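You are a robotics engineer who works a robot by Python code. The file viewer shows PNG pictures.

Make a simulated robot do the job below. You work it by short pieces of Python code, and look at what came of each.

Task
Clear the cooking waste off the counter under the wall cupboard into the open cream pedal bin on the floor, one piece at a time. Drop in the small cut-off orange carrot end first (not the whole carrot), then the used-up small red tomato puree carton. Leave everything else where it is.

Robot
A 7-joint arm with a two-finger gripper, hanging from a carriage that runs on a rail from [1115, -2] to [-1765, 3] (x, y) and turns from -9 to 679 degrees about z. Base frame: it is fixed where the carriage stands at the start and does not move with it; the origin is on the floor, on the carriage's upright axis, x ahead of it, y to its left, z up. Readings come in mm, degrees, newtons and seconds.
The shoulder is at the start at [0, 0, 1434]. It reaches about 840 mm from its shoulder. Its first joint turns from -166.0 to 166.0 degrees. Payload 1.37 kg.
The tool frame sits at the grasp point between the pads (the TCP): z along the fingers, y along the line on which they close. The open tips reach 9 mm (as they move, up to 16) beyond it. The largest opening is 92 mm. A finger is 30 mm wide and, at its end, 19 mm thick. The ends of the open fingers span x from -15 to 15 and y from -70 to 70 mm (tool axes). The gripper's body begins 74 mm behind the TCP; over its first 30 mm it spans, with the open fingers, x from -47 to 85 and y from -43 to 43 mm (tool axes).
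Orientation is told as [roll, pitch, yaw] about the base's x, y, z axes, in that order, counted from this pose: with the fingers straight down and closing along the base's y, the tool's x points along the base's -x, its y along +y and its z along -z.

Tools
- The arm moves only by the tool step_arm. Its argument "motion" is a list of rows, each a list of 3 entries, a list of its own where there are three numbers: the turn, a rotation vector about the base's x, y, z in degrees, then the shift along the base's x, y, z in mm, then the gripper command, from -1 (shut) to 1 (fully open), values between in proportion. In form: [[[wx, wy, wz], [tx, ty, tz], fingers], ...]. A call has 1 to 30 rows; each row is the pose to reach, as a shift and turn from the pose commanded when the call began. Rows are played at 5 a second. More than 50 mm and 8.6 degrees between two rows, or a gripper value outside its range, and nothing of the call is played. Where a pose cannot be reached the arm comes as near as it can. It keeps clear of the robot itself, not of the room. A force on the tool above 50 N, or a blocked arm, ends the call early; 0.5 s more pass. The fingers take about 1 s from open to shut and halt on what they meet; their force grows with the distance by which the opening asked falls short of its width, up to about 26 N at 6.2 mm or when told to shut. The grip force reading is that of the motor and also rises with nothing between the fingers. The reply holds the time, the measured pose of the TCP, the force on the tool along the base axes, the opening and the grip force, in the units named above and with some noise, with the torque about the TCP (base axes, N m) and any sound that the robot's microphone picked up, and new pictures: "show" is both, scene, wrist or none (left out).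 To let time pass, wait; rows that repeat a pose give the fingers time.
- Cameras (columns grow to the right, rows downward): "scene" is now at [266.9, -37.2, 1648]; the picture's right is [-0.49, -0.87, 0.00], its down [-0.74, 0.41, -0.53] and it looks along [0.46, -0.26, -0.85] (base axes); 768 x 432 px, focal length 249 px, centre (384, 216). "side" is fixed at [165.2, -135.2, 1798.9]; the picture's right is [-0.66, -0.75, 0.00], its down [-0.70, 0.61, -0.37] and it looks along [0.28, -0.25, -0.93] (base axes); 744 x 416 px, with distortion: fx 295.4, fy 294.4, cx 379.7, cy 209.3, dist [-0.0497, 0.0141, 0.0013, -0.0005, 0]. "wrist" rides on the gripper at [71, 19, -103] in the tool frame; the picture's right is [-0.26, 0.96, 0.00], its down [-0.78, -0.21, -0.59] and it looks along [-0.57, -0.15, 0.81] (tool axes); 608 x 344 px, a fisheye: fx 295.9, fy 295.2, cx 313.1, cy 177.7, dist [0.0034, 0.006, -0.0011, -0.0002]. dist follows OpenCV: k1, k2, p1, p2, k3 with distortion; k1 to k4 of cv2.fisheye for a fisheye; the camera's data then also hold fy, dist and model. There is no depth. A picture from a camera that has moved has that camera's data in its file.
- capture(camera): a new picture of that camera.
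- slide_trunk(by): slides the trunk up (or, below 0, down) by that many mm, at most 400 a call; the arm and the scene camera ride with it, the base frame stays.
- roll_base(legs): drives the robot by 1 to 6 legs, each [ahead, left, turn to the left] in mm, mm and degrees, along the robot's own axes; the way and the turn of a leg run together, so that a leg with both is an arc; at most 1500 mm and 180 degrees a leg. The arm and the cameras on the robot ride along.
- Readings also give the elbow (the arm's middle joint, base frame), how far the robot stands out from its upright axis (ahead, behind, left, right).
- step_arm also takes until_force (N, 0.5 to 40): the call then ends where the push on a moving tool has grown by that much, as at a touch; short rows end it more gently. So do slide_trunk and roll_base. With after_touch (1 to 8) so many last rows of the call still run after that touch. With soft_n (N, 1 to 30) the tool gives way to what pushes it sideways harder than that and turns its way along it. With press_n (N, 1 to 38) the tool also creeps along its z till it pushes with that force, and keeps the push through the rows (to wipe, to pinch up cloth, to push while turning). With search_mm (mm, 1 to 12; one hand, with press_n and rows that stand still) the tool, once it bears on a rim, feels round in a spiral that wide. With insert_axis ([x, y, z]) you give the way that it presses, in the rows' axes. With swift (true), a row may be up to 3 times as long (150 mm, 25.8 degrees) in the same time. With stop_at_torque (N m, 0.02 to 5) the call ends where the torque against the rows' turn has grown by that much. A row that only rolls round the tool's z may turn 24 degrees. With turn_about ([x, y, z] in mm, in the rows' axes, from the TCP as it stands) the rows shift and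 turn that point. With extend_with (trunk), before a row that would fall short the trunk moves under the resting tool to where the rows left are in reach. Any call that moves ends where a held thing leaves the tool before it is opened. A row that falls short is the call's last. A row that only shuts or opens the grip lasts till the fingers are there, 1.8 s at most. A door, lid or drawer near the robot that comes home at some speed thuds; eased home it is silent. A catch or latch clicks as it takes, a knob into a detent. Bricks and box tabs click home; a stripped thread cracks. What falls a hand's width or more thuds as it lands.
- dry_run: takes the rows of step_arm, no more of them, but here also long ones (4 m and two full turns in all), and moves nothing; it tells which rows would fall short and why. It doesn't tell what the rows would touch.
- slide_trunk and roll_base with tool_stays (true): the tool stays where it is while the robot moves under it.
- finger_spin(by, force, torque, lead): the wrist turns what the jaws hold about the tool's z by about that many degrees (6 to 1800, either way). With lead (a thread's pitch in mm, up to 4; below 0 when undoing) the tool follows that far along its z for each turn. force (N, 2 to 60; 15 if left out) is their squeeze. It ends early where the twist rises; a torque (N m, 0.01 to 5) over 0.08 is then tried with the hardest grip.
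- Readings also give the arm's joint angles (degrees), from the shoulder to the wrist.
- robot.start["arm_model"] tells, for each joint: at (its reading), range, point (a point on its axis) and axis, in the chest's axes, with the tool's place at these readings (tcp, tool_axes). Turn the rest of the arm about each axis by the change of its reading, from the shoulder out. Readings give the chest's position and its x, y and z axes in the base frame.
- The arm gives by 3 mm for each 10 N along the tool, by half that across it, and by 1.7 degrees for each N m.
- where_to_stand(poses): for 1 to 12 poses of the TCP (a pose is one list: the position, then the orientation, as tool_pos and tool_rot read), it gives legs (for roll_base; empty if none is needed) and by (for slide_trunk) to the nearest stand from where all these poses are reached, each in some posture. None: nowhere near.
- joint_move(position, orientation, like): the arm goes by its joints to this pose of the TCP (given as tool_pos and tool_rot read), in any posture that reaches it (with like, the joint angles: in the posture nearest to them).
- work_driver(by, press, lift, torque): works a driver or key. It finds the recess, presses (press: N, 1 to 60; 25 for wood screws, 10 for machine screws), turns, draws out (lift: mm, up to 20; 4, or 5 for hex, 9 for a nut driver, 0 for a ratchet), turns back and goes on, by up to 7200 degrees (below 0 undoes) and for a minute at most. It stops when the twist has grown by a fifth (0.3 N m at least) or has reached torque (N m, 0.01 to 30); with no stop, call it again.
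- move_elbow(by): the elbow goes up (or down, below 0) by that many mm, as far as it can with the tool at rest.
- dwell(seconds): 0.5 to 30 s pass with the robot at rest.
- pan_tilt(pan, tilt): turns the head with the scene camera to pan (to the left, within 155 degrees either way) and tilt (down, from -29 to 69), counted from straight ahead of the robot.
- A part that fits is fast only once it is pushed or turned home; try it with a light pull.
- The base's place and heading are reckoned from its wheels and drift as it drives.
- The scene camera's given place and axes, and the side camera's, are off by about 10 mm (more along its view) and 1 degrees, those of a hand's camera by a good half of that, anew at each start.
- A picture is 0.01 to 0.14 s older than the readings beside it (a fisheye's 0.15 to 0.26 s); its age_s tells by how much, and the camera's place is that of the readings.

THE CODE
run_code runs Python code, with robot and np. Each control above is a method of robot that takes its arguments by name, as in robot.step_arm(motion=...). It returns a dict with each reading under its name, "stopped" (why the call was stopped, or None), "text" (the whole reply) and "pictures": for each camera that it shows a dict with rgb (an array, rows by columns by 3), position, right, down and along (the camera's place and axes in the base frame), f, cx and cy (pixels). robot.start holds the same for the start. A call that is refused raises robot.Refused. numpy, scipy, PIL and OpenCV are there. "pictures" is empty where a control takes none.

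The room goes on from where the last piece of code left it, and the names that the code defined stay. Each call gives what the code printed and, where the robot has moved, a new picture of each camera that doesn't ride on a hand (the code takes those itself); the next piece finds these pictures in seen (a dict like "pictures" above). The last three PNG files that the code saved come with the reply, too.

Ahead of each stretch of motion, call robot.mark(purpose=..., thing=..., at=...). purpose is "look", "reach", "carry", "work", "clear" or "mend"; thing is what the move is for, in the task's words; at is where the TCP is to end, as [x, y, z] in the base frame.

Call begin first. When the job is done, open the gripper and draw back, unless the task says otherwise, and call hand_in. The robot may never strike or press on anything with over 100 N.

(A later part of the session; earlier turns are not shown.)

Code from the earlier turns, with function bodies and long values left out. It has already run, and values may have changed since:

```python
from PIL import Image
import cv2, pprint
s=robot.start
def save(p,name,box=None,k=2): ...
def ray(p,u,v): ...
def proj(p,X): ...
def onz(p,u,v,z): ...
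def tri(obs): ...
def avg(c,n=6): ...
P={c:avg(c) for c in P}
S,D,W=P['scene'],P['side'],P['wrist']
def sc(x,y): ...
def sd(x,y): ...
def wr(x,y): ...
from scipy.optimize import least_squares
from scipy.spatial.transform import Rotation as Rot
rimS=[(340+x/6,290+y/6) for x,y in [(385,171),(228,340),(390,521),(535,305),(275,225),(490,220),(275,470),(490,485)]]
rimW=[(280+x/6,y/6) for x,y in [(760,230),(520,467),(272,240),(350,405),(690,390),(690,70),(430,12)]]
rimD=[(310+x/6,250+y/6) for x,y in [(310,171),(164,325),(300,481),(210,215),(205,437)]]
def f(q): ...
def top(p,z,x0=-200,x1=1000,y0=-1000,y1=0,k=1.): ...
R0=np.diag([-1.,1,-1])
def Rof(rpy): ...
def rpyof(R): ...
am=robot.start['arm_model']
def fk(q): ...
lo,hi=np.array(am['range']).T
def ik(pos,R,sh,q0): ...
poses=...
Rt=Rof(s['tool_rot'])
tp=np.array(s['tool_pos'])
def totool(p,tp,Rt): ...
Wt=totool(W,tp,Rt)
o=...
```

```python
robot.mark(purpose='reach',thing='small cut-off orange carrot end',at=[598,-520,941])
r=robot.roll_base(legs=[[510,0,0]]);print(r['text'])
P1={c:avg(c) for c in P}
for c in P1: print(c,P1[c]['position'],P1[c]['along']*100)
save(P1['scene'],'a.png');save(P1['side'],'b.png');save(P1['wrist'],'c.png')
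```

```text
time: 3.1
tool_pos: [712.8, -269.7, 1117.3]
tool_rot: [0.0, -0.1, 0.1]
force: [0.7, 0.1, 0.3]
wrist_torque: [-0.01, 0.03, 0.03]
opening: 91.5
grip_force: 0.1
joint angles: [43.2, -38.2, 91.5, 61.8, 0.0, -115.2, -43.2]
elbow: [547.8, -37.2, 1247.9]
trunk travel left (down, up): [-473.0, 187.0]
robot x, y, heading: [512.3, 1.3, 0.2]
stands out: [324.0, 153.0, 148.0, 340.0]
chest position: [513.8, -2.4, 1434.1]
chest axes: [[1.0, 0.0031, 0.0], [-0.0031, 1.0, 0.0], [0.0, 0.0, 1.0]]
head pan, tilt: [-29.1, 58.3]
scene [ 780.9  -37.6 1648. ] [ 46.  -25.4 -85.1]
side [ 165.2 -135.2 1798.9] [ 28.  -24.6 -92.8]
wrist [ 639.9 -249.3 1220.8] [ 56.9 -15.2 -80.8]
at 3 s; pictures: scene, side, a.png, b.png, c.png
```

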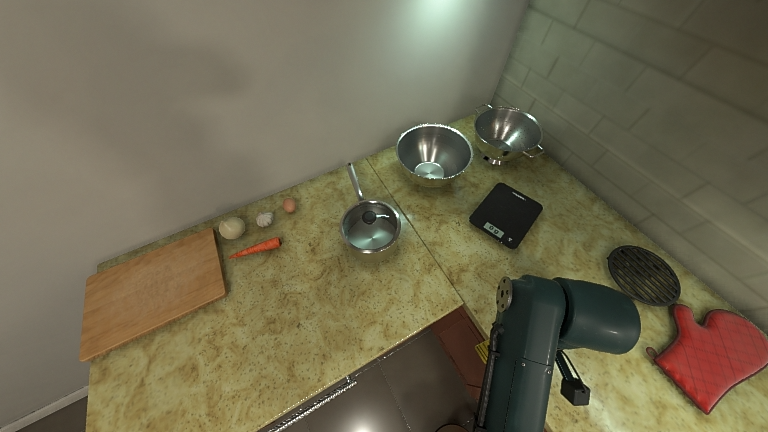

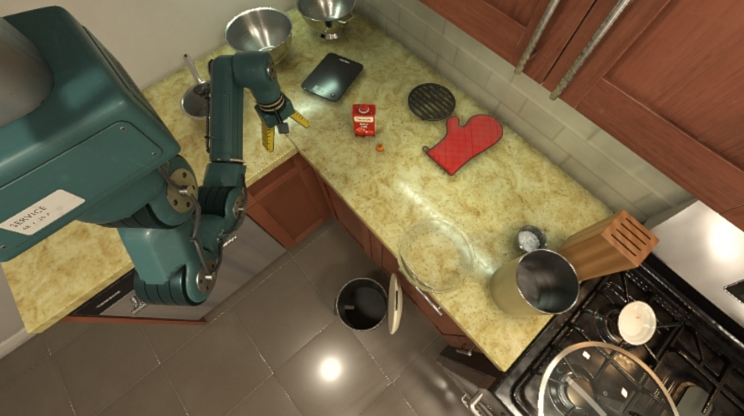

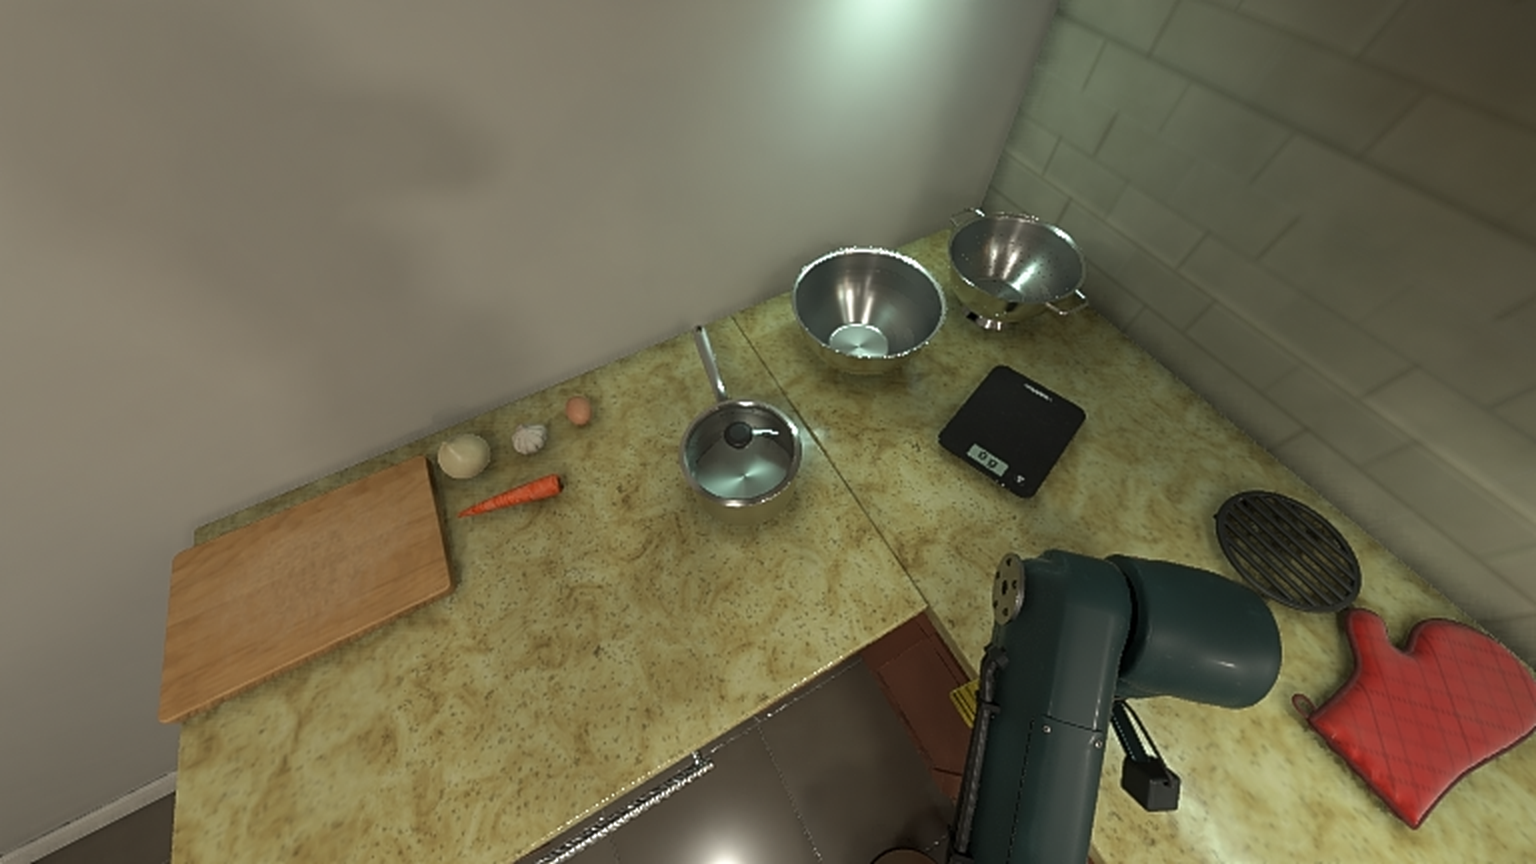

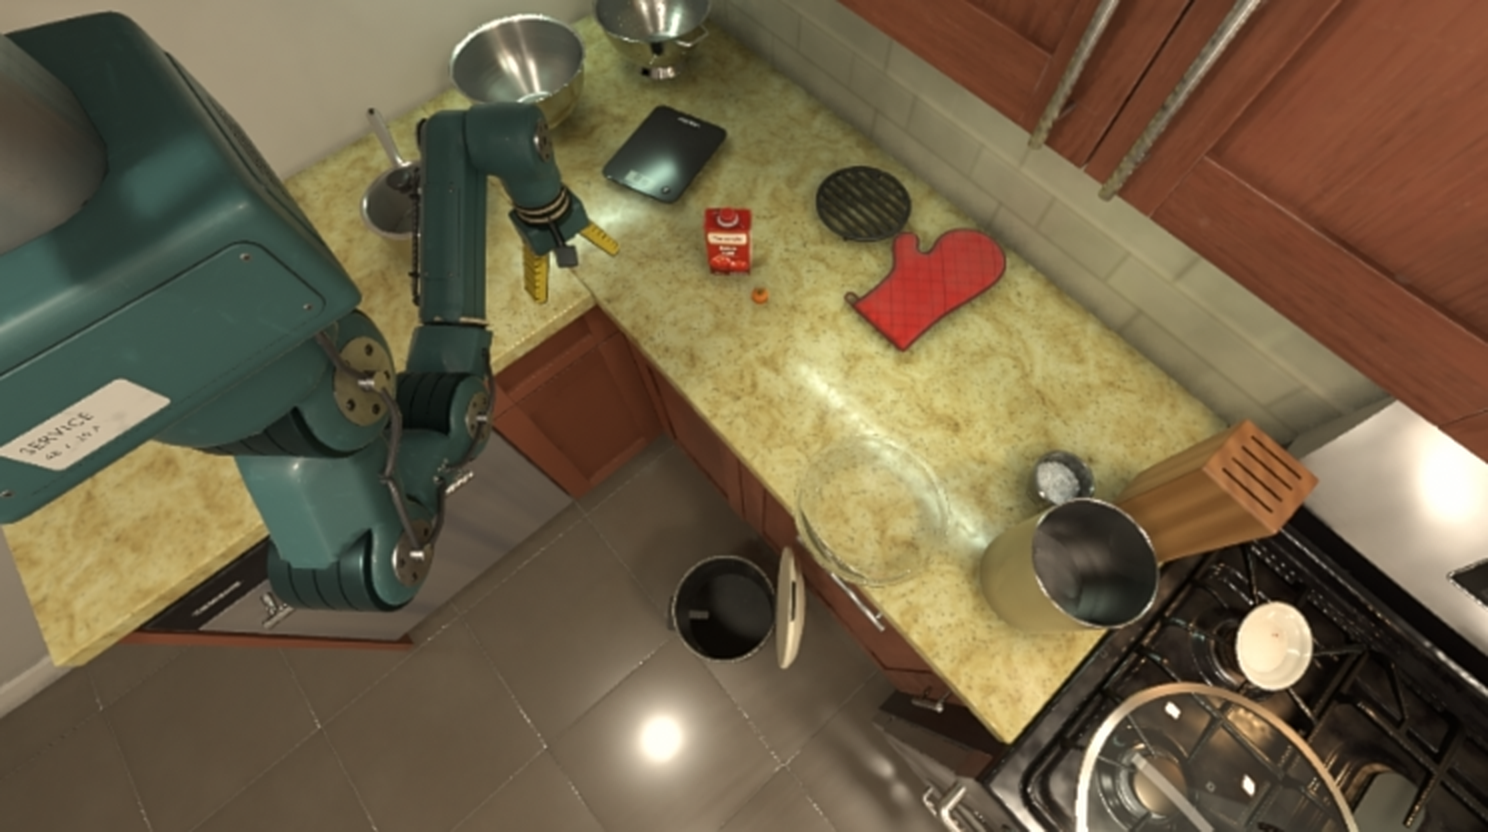

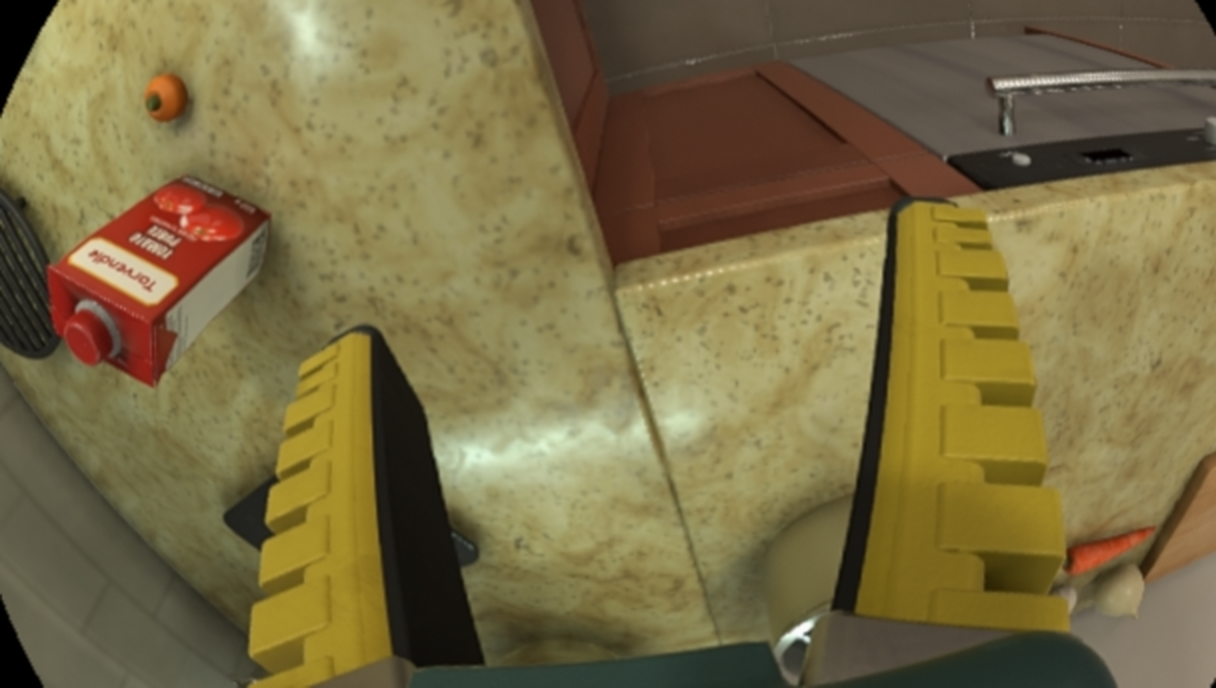

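```python
S1,D1,W1=P1['scene'],P1['side'],P1['wrist']
save(W1,'a.png',(10,20,170,200),6)
def w1(x,y): return (W1,x/2,y/2)
print('carrot',tri([w1(166,98),wr(343,352)]),tri([w1(166,98),wr(343,352),sc(393,590),sd(450,580)]))
print('stub',tri([w1(152,103),wr(333,408)]))
print('BL',tri([w1(270,213),wr(662,527)]),'BR',tri([w1(186,176),wr(367,447)]))
for z in (915,920,925): print(z,[onz(*w1(*a),z) for a in [(270,213),(186,176),(265,262)]])
for z in (1035,1045,1055): print(z,[onz(*w1(*a),z) for a in [(153,322),(49,266),(155,386)]])
print('S mitt corner',tri([(S,533,233),(S1,707.5,414)]),'scale corner',tri([(S,421,146),(S1,514,249)]),'seam',tri([(S,320,91),(S1,366.5,158)]))
print('W corner',tri([(W,363,319.5),(W1,307.5,133)]))
save(D1,'b.png',(230,40,400,170),6)
```

```text
carrot (array([ 595.8, -517.6,  931. ]), [np.float64(2.9460506706102274), np.float64(2.9460506706101164)]) (array([ 597.7, -520. ,  933.2]), [np.float64(6.483980301733431), np.float64(1.282870984598124), np.float64(9.689347019605142), np.float64(3.0826841345410583)])
stub (array([ 595.2, -517.4,  944.3]), [np.float64(3.0355065788820497), np.float64(3.0355065788819693)])
BL (array([ 691. , -485.6,  926.9]), [np.float64(2.8318066838386695), np.float64(2.83180668383854)]) BR (array([ 645.2, -536.1,  925.5]), [np.float64(3.350243604118978), np.float64(3.3502436041192274)])
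915 [array([ 692.8, -491.4,  915. ]), array([ 645.3, -541.5,  915. ]), array([ 721.5, -514.7,  915. ])]
920 [array([ 691.9, -487.4,  920. ]), array([ 645.3, -536.7,  920. ]), array([ 720.2, -510.3,  920. ])]
925 [array([ 691.1, -483.4,  925. ]), array([ 645.2, -531.9,  925. ]), array([ 718.8, -506. ,  925. ])]
1035 [array([ 694. , -495.1, 1035. ]), array([ 641.8, -549.9, 1035. ]), array([ 726.2, -526.6, 1035. ])]
1045 [array([ 691.1, -481.9, 1045. ]), array([ 641.7, -533.8, 1045. ]), array([ 721.6, -511.7, 1045. ])]
1055 [array([ 688.1, -468.6, 1055. ]), array([ 641.6, -517.6, 1055. ]), array([ 717. , -496.7, 1055. ])]
S mitt corner (array([ 360.3, -628.4,  946.1]), [np.float64(1.7575084996166779), np.float64(1.757508499616689)]) scale corner (array([ 864.7, -540.3,  942.8]), [np.float64(0.12372095708125432), np.float64(0.1237209570813866)]) seam (array([1445.3, -328. ,  923.8]), [np.float64(3.3418920721278194), np.float64(3.341892072128028)])
W corner (array([ 803.9, -304.3,  890.8]), [np.float64(3.9108217263510916), np.float64(3.910821726351111)])
at 3 s; pictures: a.png, b.png
```

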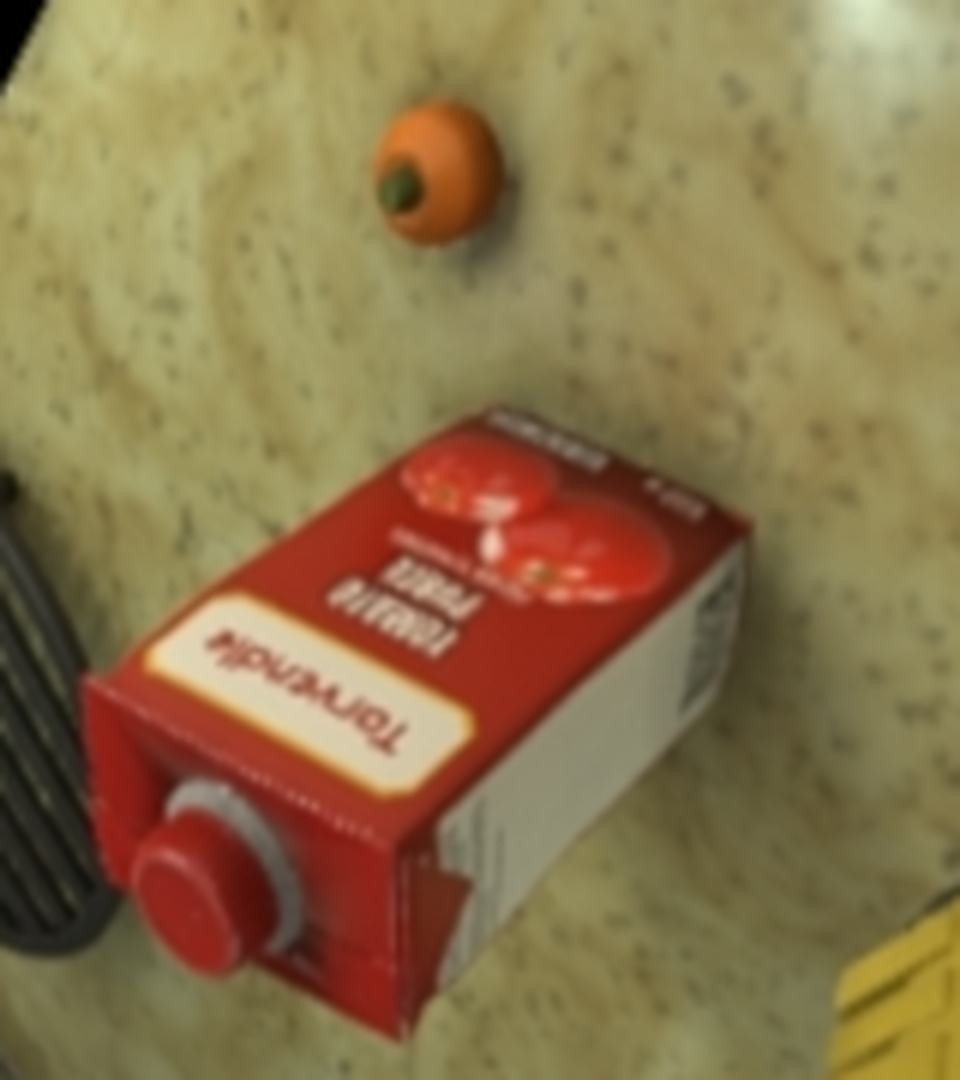

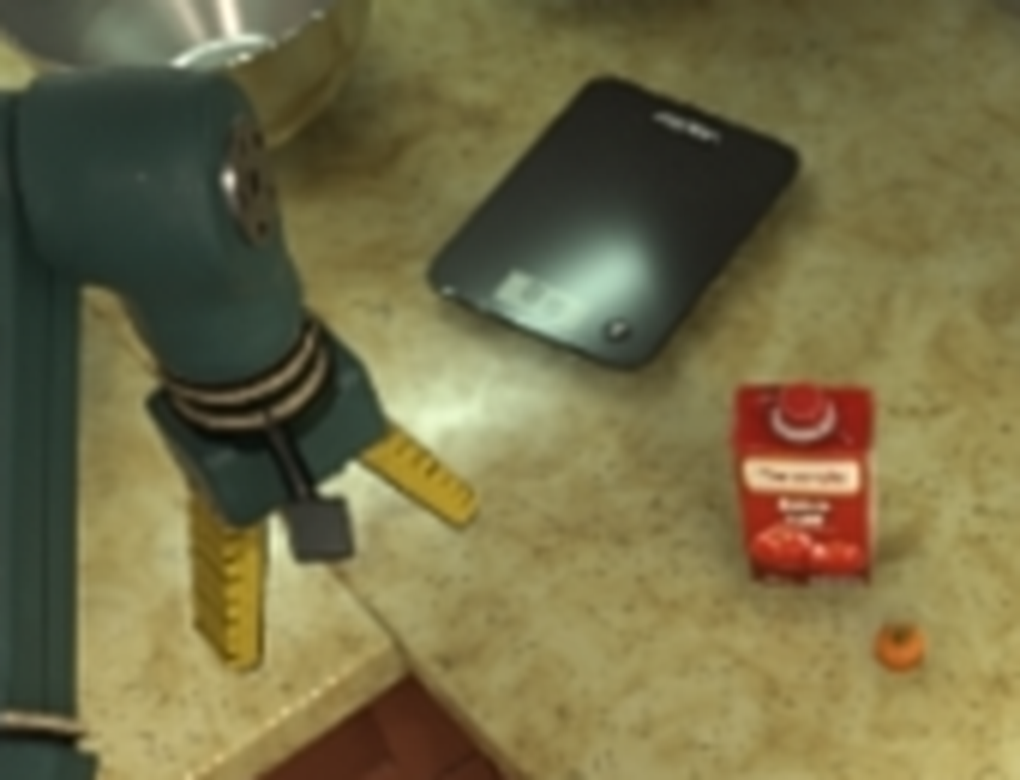

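```python
from scipy.spatial.transform import Slerp
from math import comb
def path(p0,Ra,ctrl,Rb,g0,g1,n,rot=(0,1),gr=(0,1)):
    C=np.array([p0]+list(ctrl),float);m=len(C)-1
    t=np.linspace(0,1,400)
    B=sum(comb(m,i)*(t**i*(1-t)**(m-i))[:,None]*C[i] for i in range(m+1))
    L=np.r_[0,np.cumsum(np.linalg.norm(np.diff(B,axis=0),axis=1))];L/=L[-1]
    k=np.arange(n)+.5;ramp=min(3,n/2);v=np.minimum(1,np.minimum(k,n-k)/ramp);ss=np.cumsum(v)/v.sum()
    rv=Rot.from_matrix(Rb@Ra.T).as_rotvec(degrees=True);rows=[]
    for s_ in ss:
        p=np.array([np.interp(s_,L,B[:,j]) for j in range(3)])
        a=np.clip((s_-rot[0])/(rot[1]-rot[0]),0,1);b=np.clip((s_-gr[0])/(gr[1]-gr[0]),0,1)
        rows.append([(rv*a).tolist(),(p-C[0]).tolist(),float(g0+(g1-g0)*b)])
    T=np.array([[0,0,0]]+[x[1] for x in rows]);Q=np.array([[0,0,0]]+[x[0] for x in rows])
    print('max step',np.linalg.norm(np.diff(T,axis=0),axis=1).max().round(1),np.linalg.norm(np.diff(Q,axis=0),axis=1).max().round(1))
    return rows
cur=np.array([712.3,-270.2,1116.5]);Rc=Rof([0,0,0.15])
Rg=Rof([0,-12,-42]);G=np.array([596,-518,940.])
pre=G-Rg[:,2]*65
rows=path(cur,Rc,[[610,-430,1117],pre-Rg[:,2]*80,pre],Rg,1,0.2,11,rot=(0,.9))
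d=robot.dry_run(motion=rows);print(d)
```

```text
max step 40.5 6.1
{'stopped': None, 'text': 'every row is in reach', 'every row is in reach': '', 'pictures': {}}
at 3 s; pictures: scene, side
```

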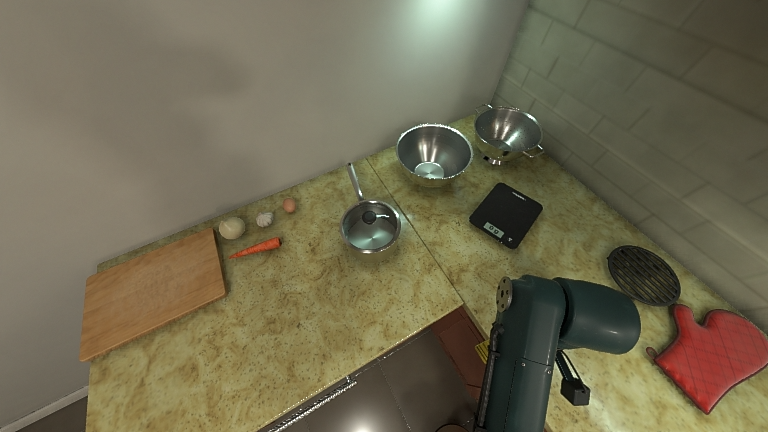

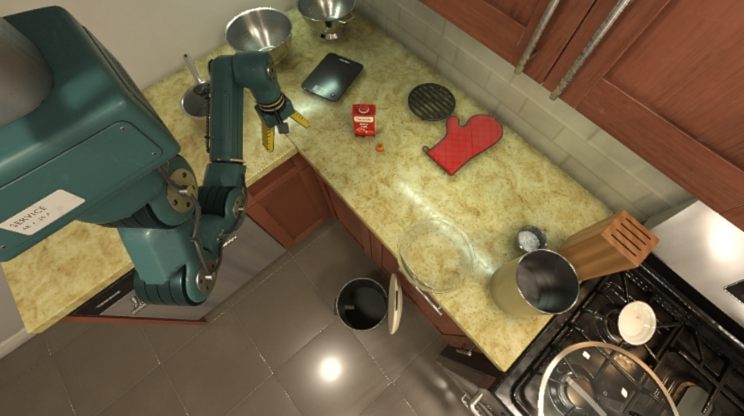

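```python
robot.mark(purpose='reach',thing='small cut-off orange carrot end',at=G.tolist())
r=robot.step_arm(motion=rows);print(r['text']);print(pre)
cur=pre.copy();Rc=Rg
P2={c:avg(c) for c in P};W2=P2['wrist'];r2=r
save(W2,'a.png');save(P2['scene'],'b.png',(500,230,768,432),4);save(P2['side'],'c.png',(280,40,460,200),5)
print(robot.capture(camera='wrist')['text'])
```

```text
time: 5.9
tool_pos: [586.6, -508.5, 1002.4]
tool_rot: [-0.1, -11.8, -42.2]
force: [0.3, 0.3, 0.0]
wrist_torque: [-0.03, 0.0, -0.01]
opening: 54.8
grip_force: 1.7
joint angles: [78.4, 9.3, 55.5, 28.6, 7.0, -83.9, -36.2]
elbow: [551.7, -179.0, 1246.0]
joints allow a turn about the tool's z of: [210.0, -130.0]
trunk travel left (down, up): [-473.0, 187.0]
robot x, y, heading: [512.7, 1.3, 0.2]
stands out: [324.0, 94.0, 96.0, 552.0]
chest position: [514.2, -2.4, 1434.1]
chest axes: [[1.0, 0.0031, 0.0], [-0.0031, 1.0, 0.0], [0.0, 0.0, 1.0]]
head pan, tilt: [-29.1, 58.3]
[ 586.  -509.  1003.6]
taken
at 6 s; pictures: scene, side, a.png, b.png, c.png
```

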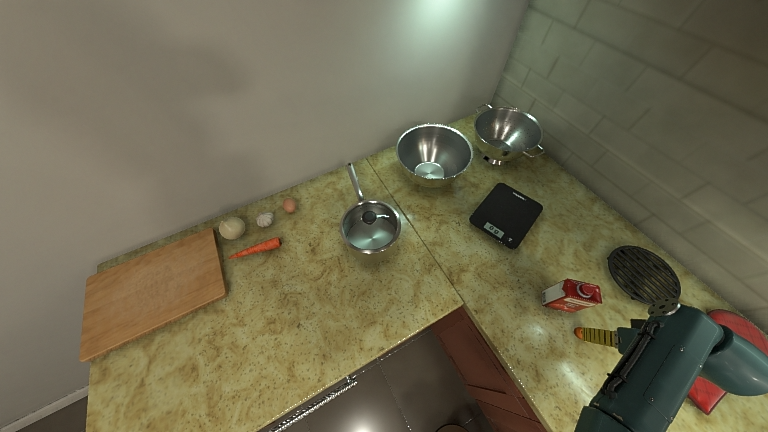

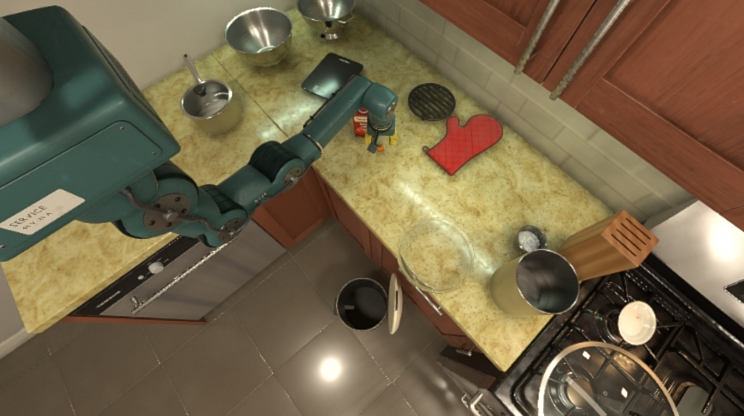

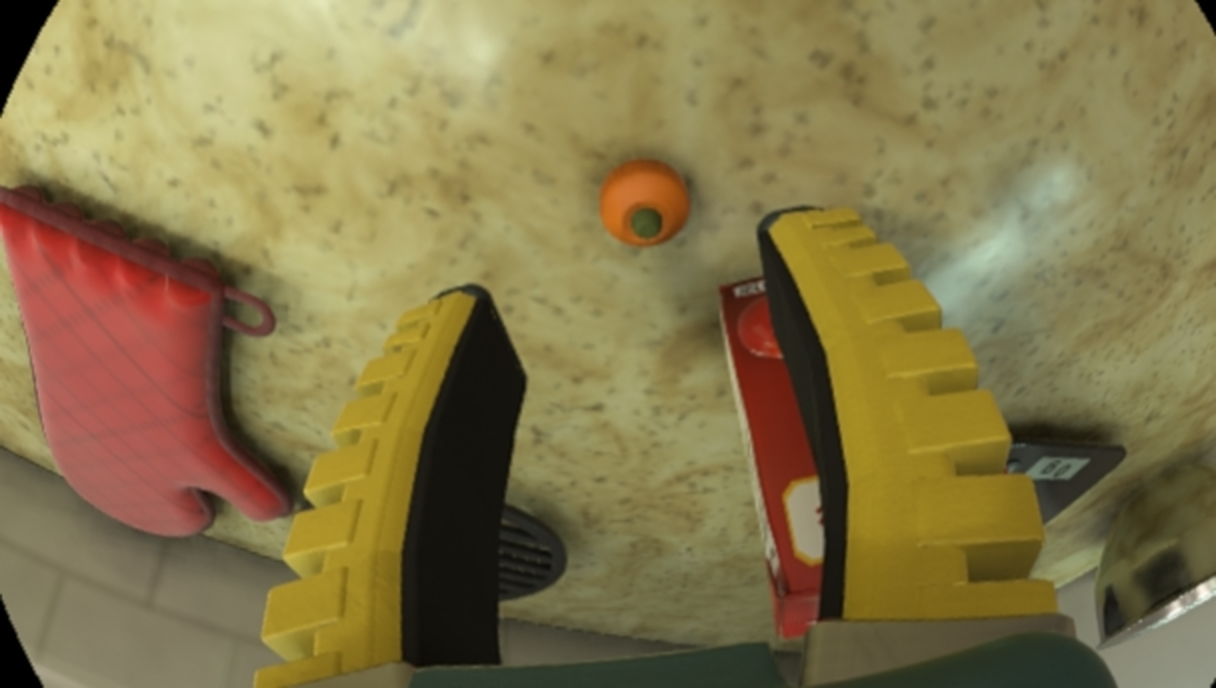

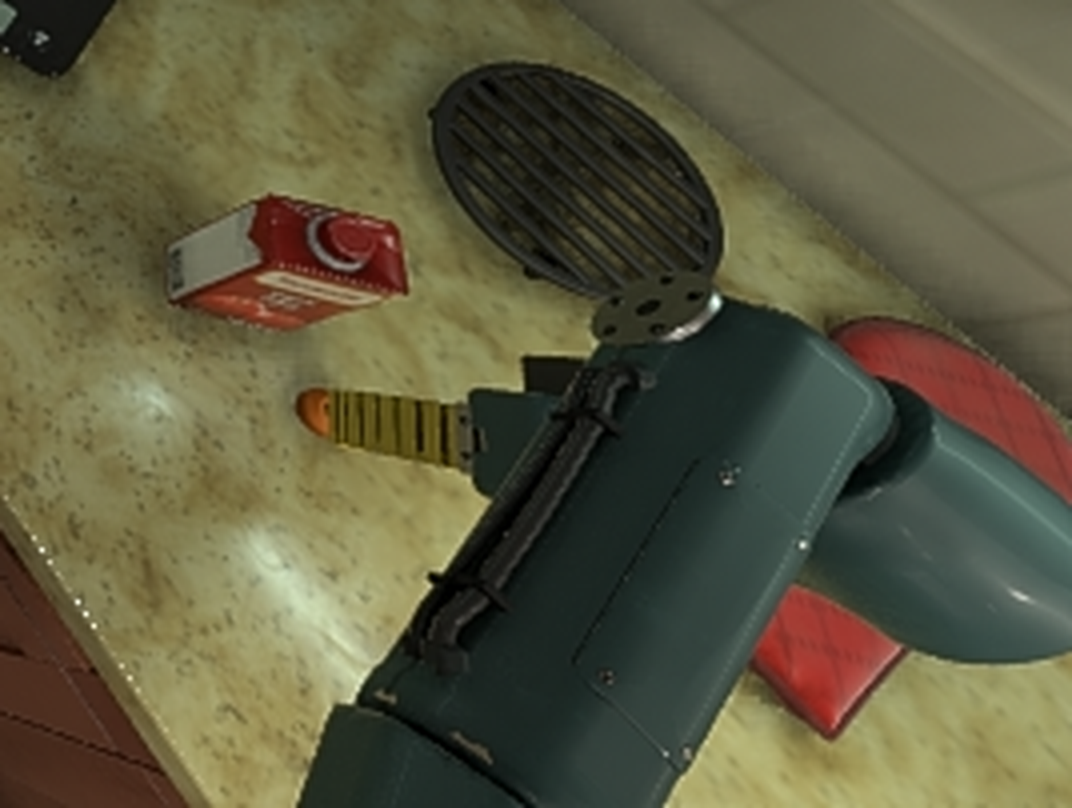

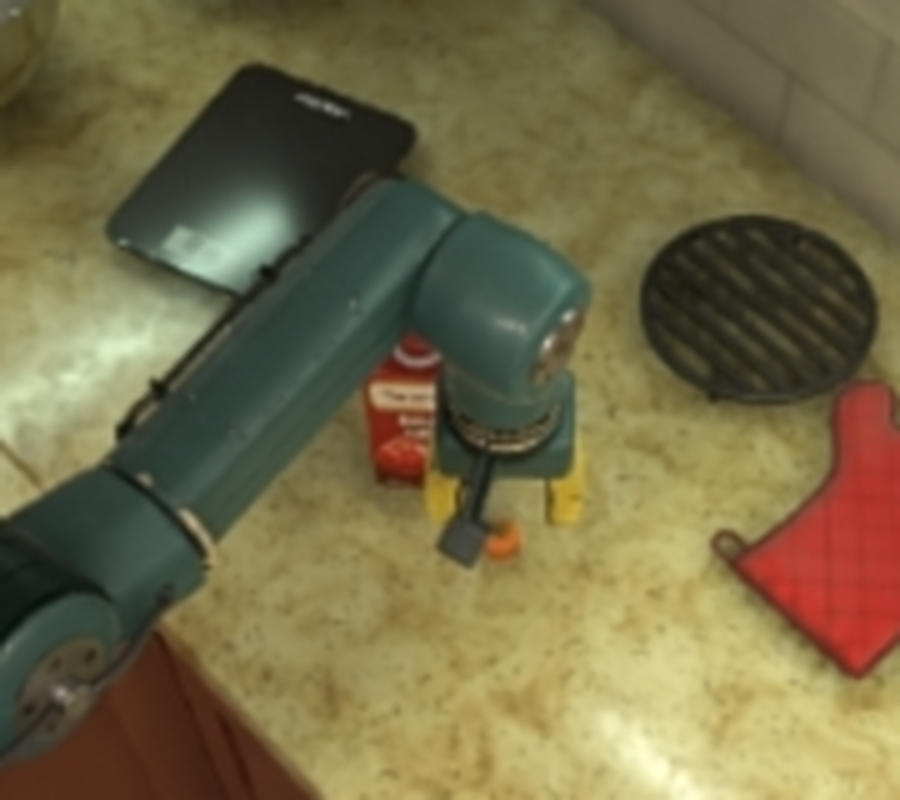

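```python
def w2(x,y): return (W2,x/2,y/2)
def w1z(x,y): return (W1,10+x/6,20+y/6)
print('carrot',tri([w2(644.5,203),w1z(438,173)]),'stub',tri([w2(647,225),w1z(398,191)]),'BR',tri([w2(720,286),w1z(492,405)]))
def hp(im):
    g=cv2.cvtColor(im,cv2.COLOR_RGB2GRAY).astype(np.float32);return cv2.GaussianBlur(g,(0,0),1.2)-cv2.GaussianBlur(g,(0,0),6)
def match(A,B,z=923,x0=250,x1=900,y0=-800,y1=-310,thr=.6):
    ia,ib=top(A,z,x0,x1,y0,y1),top(B,z,x0,x1,y0,y1);a,b=hp(ia),hp(ib);out=[];h=18;m=14
    def ok(im):
        f=im.astype(float);return ((f[...,1]>80)&(f[...,2]>.38*f[...,1])&(f[...,2]<.9*f[...,1])&(f[...,0]<1.3*f[...,1])).all()
    for i in range(h+m,a.shape[0]-h-m,18):
        for j in range(h+m,a.shape[1]-h-m,18):
            if not(ok(ia[i-h-6:i+h+6,j-h-6:j+h+6]) and ok(ib[i-h-8:i+h+8,j-h-8:j+h+8])): continue
            c=cv2.matchTemplate(b[i-h-m:i+h+m+1,j-h-m:j+h+m+1],a[i-h:i+h+1,j-h:j+h+1],cv2.TM_CCOEFF_NORMED)
            y,x=np.unravel_index(c.argmax(),c.shape)
            if c.max()<thr or min(x,y)==0 or max(x,y)==2*m: continue
            dx=.5*(c[y,x-1]-c[y,x+1])/(c[y,x-1]-2*c[y,x]+c[y,x+1]);dy=.5*(c[y-1,x]-c[y+1,x])/(c[y-1,x]-2*c[y,x]+c[y+1,x])
            out.append((proj(A,[x0+j,y1-i,z])[0],proj(B,[x0+j+x+dx-m,y1-(i+y+dy-m),z])[0]))
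    return out
Ws=[W,W1,W2];M={(i,j):match(Ws[i],Ws[j]) for i,j in((0,1),(0,2),(1,2))}
for k,L in M.items():
    if L:
        X=np.array([tri([(Ws[k[0]],*a),(Ws[k[1]],*b)])[0] for a,b in L]);print(k,len(L),np.median(X,0),X.std(0))
def adj(p,m,e):
    q=dict(p);R=np.array([p['right'],p['down'],p['along']]).T
    q['position']=p['position']+R@m[:3]+e[:3]
    R2=Rot.from_rotvec(e[3:],degrees=True).as_matrix()@R@Rot.from_rotvec(m[3:],degrees=True).as_matrix()
    q['right'],q['down'],q['along']=R2.T;return q
def cams(x): return [adj(Ws[i],x[1:7],x[7+6*i:13+6*i]) for i in range(3)]
def f(x):
    C=cams(x);r=[]
    for (i,j),L in M.items():
        for a,b in L: r+=list((onz(C[i],*a,x[0])-onz(C[j],*b,x[0]))[:2]/.7)
    return np.r_[r,x[1:4]/3.5,x[4:7]/.4,x[7:10]/2,x[10:13]/.2,x[13:16]/.6,x[16:19]/.15,x[19:22]/.6,x[22:25]/.15]
o=least_squares(f,np.r_[923,np.zeros(24)],loss='soft_l1',diff_step=None);print(o.x,np.sqrt(np.diag(np.linalg.inv(o.jac.T@o.jac)))[:7],np.std(o.fun))
xba=o.x;C=cams(o.x)
print('carrot',tri([(C[2],*w2(644.5,203)[1:]),(C[1],*w1z(438,173)[1:])]),'stub',tri([(C[2],*w2(647,225)[1:]),(C[1],*w1z(398,191)[1:])]))
Wt=totool(W2,np.array(r2['tool_pos']),Rof(r2['tool_rot']));print(Wt['position'])
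for (u,v),x in [((487,290),15),((527,377),-15),((757,228),15)]:
    oo,d=ray(Wt,u/2,v/2);print(oo+d*(x-oo[0])/d[0])
print('width',np.linalg.norm(onz(*w2(600,203),930)-onz(*w2(689,203),930)))
```

```text
carrot (array([ 596.8, -508.3,  936.6]), [np.float64(0.05073493017359258), np.float64(0.05073493017345303)]) stub (array([ 596.8, -508.6,  948.5]), [np.float64(0.2540111646768713), np.float64(0.2540111646768323)]) BR (array([ 643.6, -527.5,  930. ]), [np.float64(0.6878623679037935), np.float64(0.6878623679036333)])
(0, 1) 38 [ 667.7 -399.8  927. ] [29.2 39.3  0.7]
(0, 2) 14 [ 677.4 -424.4  933.6] [20.  21.7  1.5]
(1, 2) 48 [ 765.8 -410.6  928.3] [ 63.7 113.2   0.7]
[926.   -0.3   7.6   3.2   0.4  -0.   -0.4   0.3   0.4   0.2   0.    0.1
   0.1   0.1   0.   -0.2   0.    0.   -0.   -0.1  -0.1   0.2  -0.1  -0.
   0. ] [6.2 2.2 4.2 4.8 0.2 0.2 0.2] 0.6041960313813707
carrot (array([ 602.5, -517.7,  932.6]), [np.float64(0.02385057569736853), np.float64(0.023850575697387615)]) stub (array([ 602.6, -518. ,  944.9]), [np.float64(0.14438031047020955), np.float64(0.14438031047020855)])
[  71.8   18.8 -104.3]
[ 15.  -30.4  15. ]
[-15.  -32.2  19.3]
[15.  33.1 12.8]
width 28.51437584022155
at 6 s; pictures: none, as the robot has not moved
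```

```python
c0=np.array([602,-517,932.]);ax=Rg[:,2]
def at_z(z): return c0+ax*(z-c0[2])/ax[2]
cur=np.array([586.3,-508.7,1002.8])
A=at_z(950);rows=[]
for k in range(1,12):
    a=k/11;z=cur[2]+(950-cur[2])*a;off=(cur-at_z(cur[2]))*max(0,1-a/.6)
    rows.append([[0,0,0],(at_z(z)+off-cur).tolist(),0.0])
for z in np.arange(948,934,-1.5): rows.append([[0,0,0],(at_z(z)-cur).tolist(),0.0])
robot.mark(purpose='reach',thing='small cut-off orange carrot end',at=at_z(941).tolist())
r=robot.step_arm(motion=rows,until_force=2.5);print(r['text'])
P3={c:avg(c) for c in P};W3=P3['wrist'];r3=r
save(W3,'a.png');save(P3['scene'],'b.png',(520,260,680,380),6)
```

```text
time: 10.5
tool_pos: [602.8, -516.4, 934.4]
tool_rot: [0.0, -11.8, -42.2]
force: [0.0, 0.0, 0.6]
wrist_torque: [-0.01, -0.01, 0.0]
opening: 47.1
grip_force: 2.3
joint angles: [76.8, 18.8, 40.5, 22.1, 7.0, -71.9, -36.0]
elbow: [561.6, -198.0, 1239.2]
joints allow a turn about the tool's z of: [210.0, -130.0]
trunk travel left (down, up): [-473.0, 187.0]
robot x, y, heading: [512.7, 1.3, 0.2]
stands out: [324.0, 94.0, 96.0, 557.0]
chest position: [514.2, -2.4, 1434.1]
chest axes: [[1.0, 0.0031, 0.0001], [-0.0031, 1.0, 0.0], [-0.0001, 0.0, 1.0]]
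head pan, tilt: [-29.1, 58.3]
at 11 s; pictures: scene, side, a.png, b.png
```

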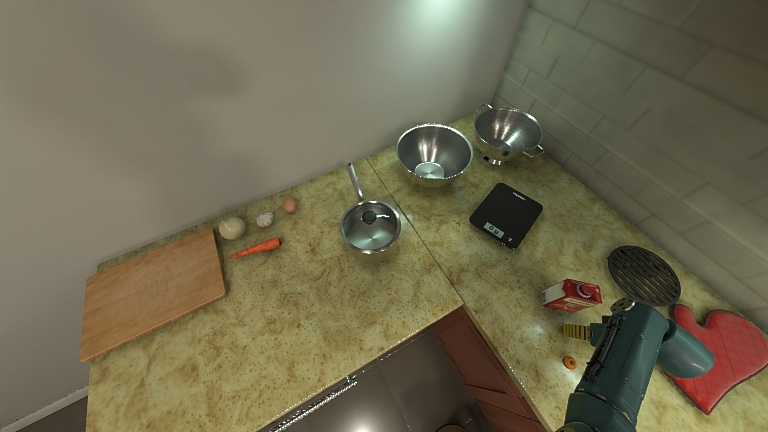

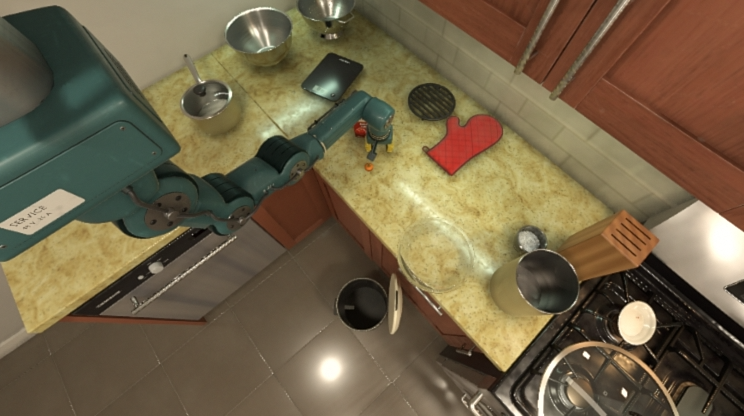

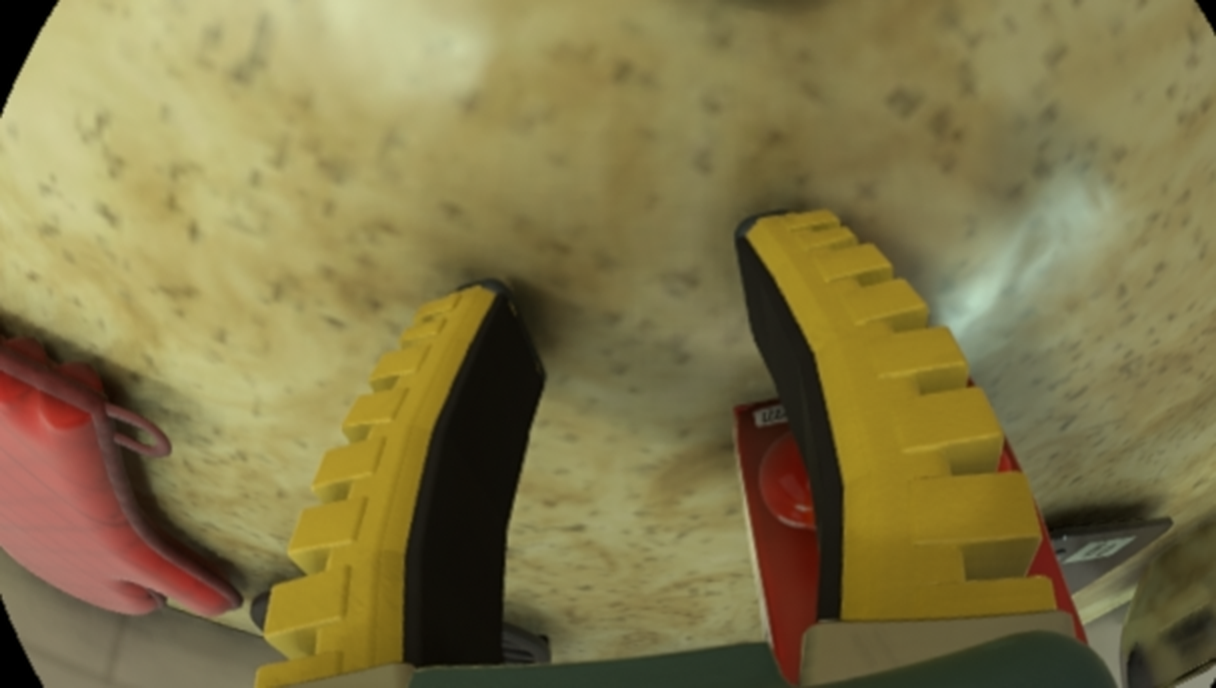

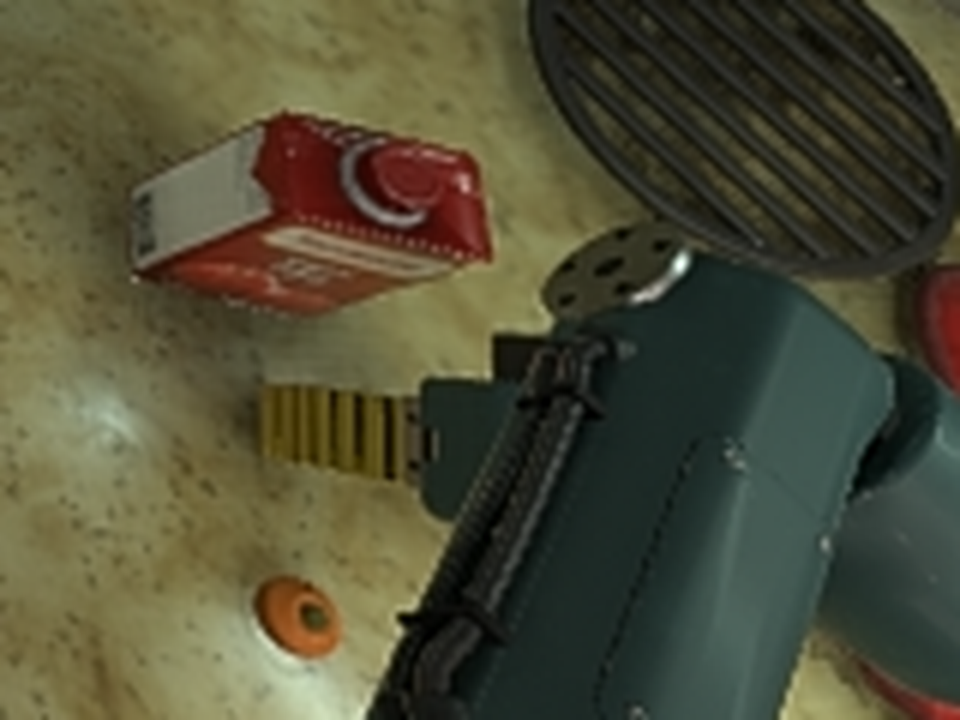

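```python
print(r3['stopped'])
def blob(p,u,v,h=12):
    u,v=int(u),int(v);im=np.asarray(p['rgb'],float)[v-h:v+h,u-h:u+h]
    m=((im[...,0]>1.45*im[...,1])&(im[...,1]>1.2*im[...,2])).astype(np.uint8)
    ys,xs=np.nonzero(m);hull=cv2.convexHull(np.c_[xs,ys].astype(np.float32));mo=cv2.moments(hull)
    return u-h+mo['m10']/mo['m00']+.5,v-h+mo['m01']/mo['m00']+.5
b0=blob(D1,380,148,7);b1=blob(P3['side'],368,167,8);b2=blob(P3['scene'],569,362)
print(b0,b1,b2);print(onz(D1,*b0,930),onz(P3['side'],*b1,930),onz(P3['side'],*b1,930)-onz(D1,*b0,930),onz(P3['scene'],*b2,930))
Ws=[W,W1,W2,W3]
for k in((1,3),(2,3)): M[k]=match(Ws[k[0]],Ws[k[1]],z=928);print(k,len(M[k]))
def ba():
    n=len(Ws)
    def cams(x): return [adj(Ws[i],x[1:7],x[7+6*i:13+6*i]) for i in range(n)]
    def f(x):
        C=cams(x);r=[]
        for (i,j),L in M.items():
            for a,b in L: r+=list((onz(C[i],*a,x[0])-onz(C[j],*b,x[0]))[:2]/.5)
        return np.r_[r,x[1:4]/4.5,x[4:7]/.5,x[7:10]/2,x[10:13]/.2,x[13:]/np.tile([.6]*3+[.15]*3,n-1)]
    o=least_squares(f,np.r_[923,np.zeros(6+6*n)],loss='soft_l1');print(o.x,np.sqrt(np.diag(np.linalg.inv(o.jac.T@o.jac)))[:7],np.std(o.fun))
    return o.x,cams(o.x)
xba,C=ba()
print('old carrot',tri([(C[2],*w2(644.5,203)[1:]),(C[1],*w1z(438,173)[1:])]))
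Wt=totool(C[3],np.array(r3['tool_pos']),Rof(r3['tool_rot']));print(Wt['position'])
for (u,v),x in [((508,283),13),((546,376),-13),((736,235),13)]:
    oo,d=ray(Wt,u/2,v/2);q=oo+d*(x-oo[0])/d[0];print(q,np.array(r3['tool_pos'])+Rof(r3['tool_rot'])@q)
ims=[top(p,xba[0],450,750,-620,-380,2) for p in (C[1],C[2],C[3],P3['scene'])]
Image.fromarray(np.vstack([np.hstack(ims[:2]),np.hstack(ims[2:])])).save('a.png')
save(avg('side'),'b.png',(320,90,420,190),8)
```

```text
None
(379.9566210045662, 148.34474885844747) (369.0657894736842, 167.3859649122807) (569.5372023809524, 362.6458333333333)
[ 598.1 -517.   930. ] [ 565.3 -439.3  930. ] [-32.8  77.7   0. ] [ 572.3 -448.5  930. ]
(1, 3) 6
(2, 3) 50
[925.9  -1.1   7.5   3.3   0.4  -0.   -0.5  -0.1   0.1   0.5   0.    0.1
   0.1   0.1  -0.   -0.4   0.    0.1  -0.    0.1  -0.8   0.7  -0.    0.
   0.1  -0.2   0.8  -0.2  -0.1  -0.1  -0.1] [6.9 2.5 4.6 5.4 0.1 0.2 0.2] 0.7014484641240517
old carrot (array([ 602.1, -519. ,  932.5]), [np.float64(0.009730688605556885), np.float64(0.00973068860541474)])
[  64.5   14.7 -106. ]
[ 13.  -25.9   4.3] [ 576.6 -527.6  927.5]
[-13.  -26.2   4.3] [ 595.3 -544.9  932.8]
[13.  23.1  1.6] [ 609.1 -491.   930.1]
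at 11 s; pictures: a.png, b.png
```

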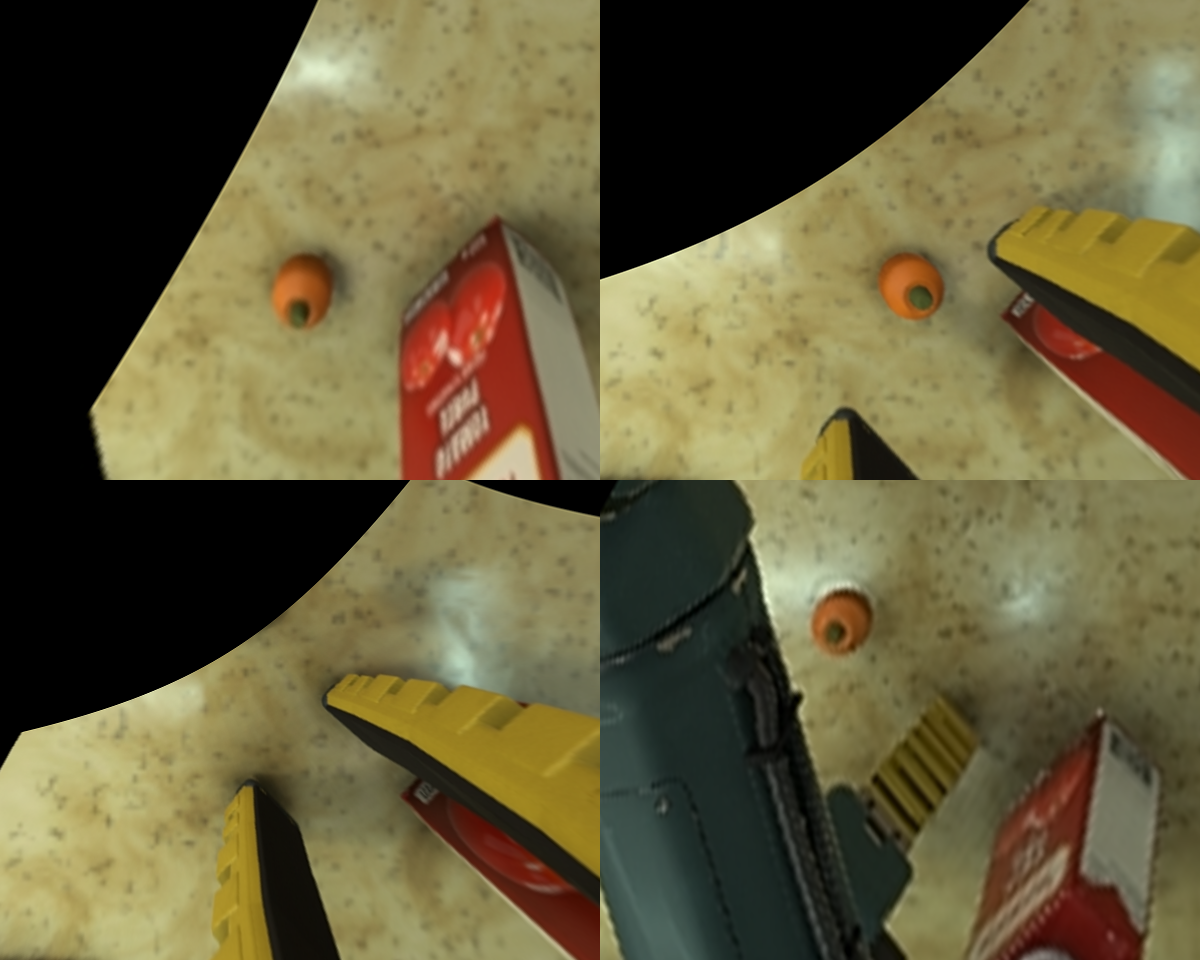

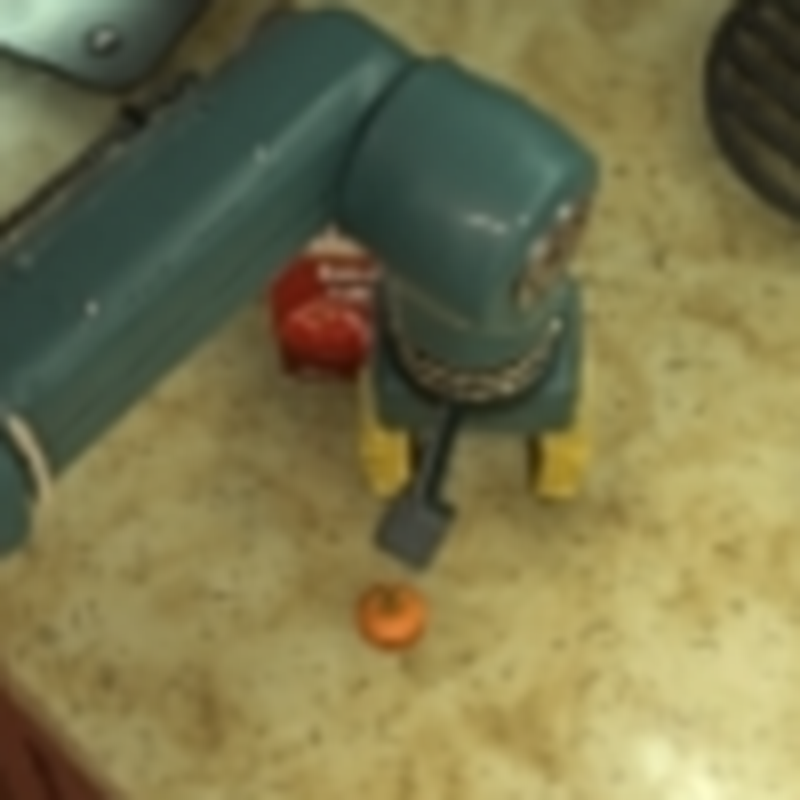

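```python
cur=np.array([602.4,-516.5,934.6]);Rv=Rof([0,0,-42])
T=np.array([568.5,-439.5,958.])
rows=path(cur,Rg,[[597,-508,972],[570,-443,985],T],Rv,0,0,7,rot=(.15,.9))
d=robot.dry_run(motion=rows);print(d['text'])
assert 'every row' in d['text']
robot.mark(purpose='mend',thing='small cut-off orange carrot end',at=[568.5,-439.5,930])
r=robot.step_arm(motion=rows);print(r['text'])
P4={c:avg(c) for c in P};W4=P4['wrist'];r4=r
save(W4,'a.png');save(P4['scene'],'b.png',(520,280,680,400),6);save(P4['side'],'c.png',(320,100,420,200),8)
```

```text
max step 26.4 4.0
every row is in reach
time: 12.3
tool_pos: [567.3, -438.0, 957.6]
tool_rot: [0.0, 0.1, -41.9]
force: [-0.2, 0.3, -0.3]
wrist_torque: [0.03, -0.01, 0.0]
opening: 47.1
grip_force: 2.4
joint angles: [75.4, -1.2, 58.2, 31.6, -0.1, -88.7, -33.3]
elbow: [552.0, -140.4, 1222.9]
joints allow a turn about the tool's z of: [200.0, -130.0]
trunk travel left (down, up): [-473.0, 187.0]
robot x, y, heading: [512.7, 1.3, 0.2]
stands out: [324.0, 94.0, 96.0, 485.0]
chest position: [514.2, -2.3, 1434.1]
chest axes: [[1.0, 0.0031, -0.0001], [-0.0031, 1.0, 0.0001], [0.0001, -0.0001, 1.0]]
head pan, tilt: [-29.1, 58.3]
at 12 s; pictures: scene, side, a.png, b.png, c.png
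```

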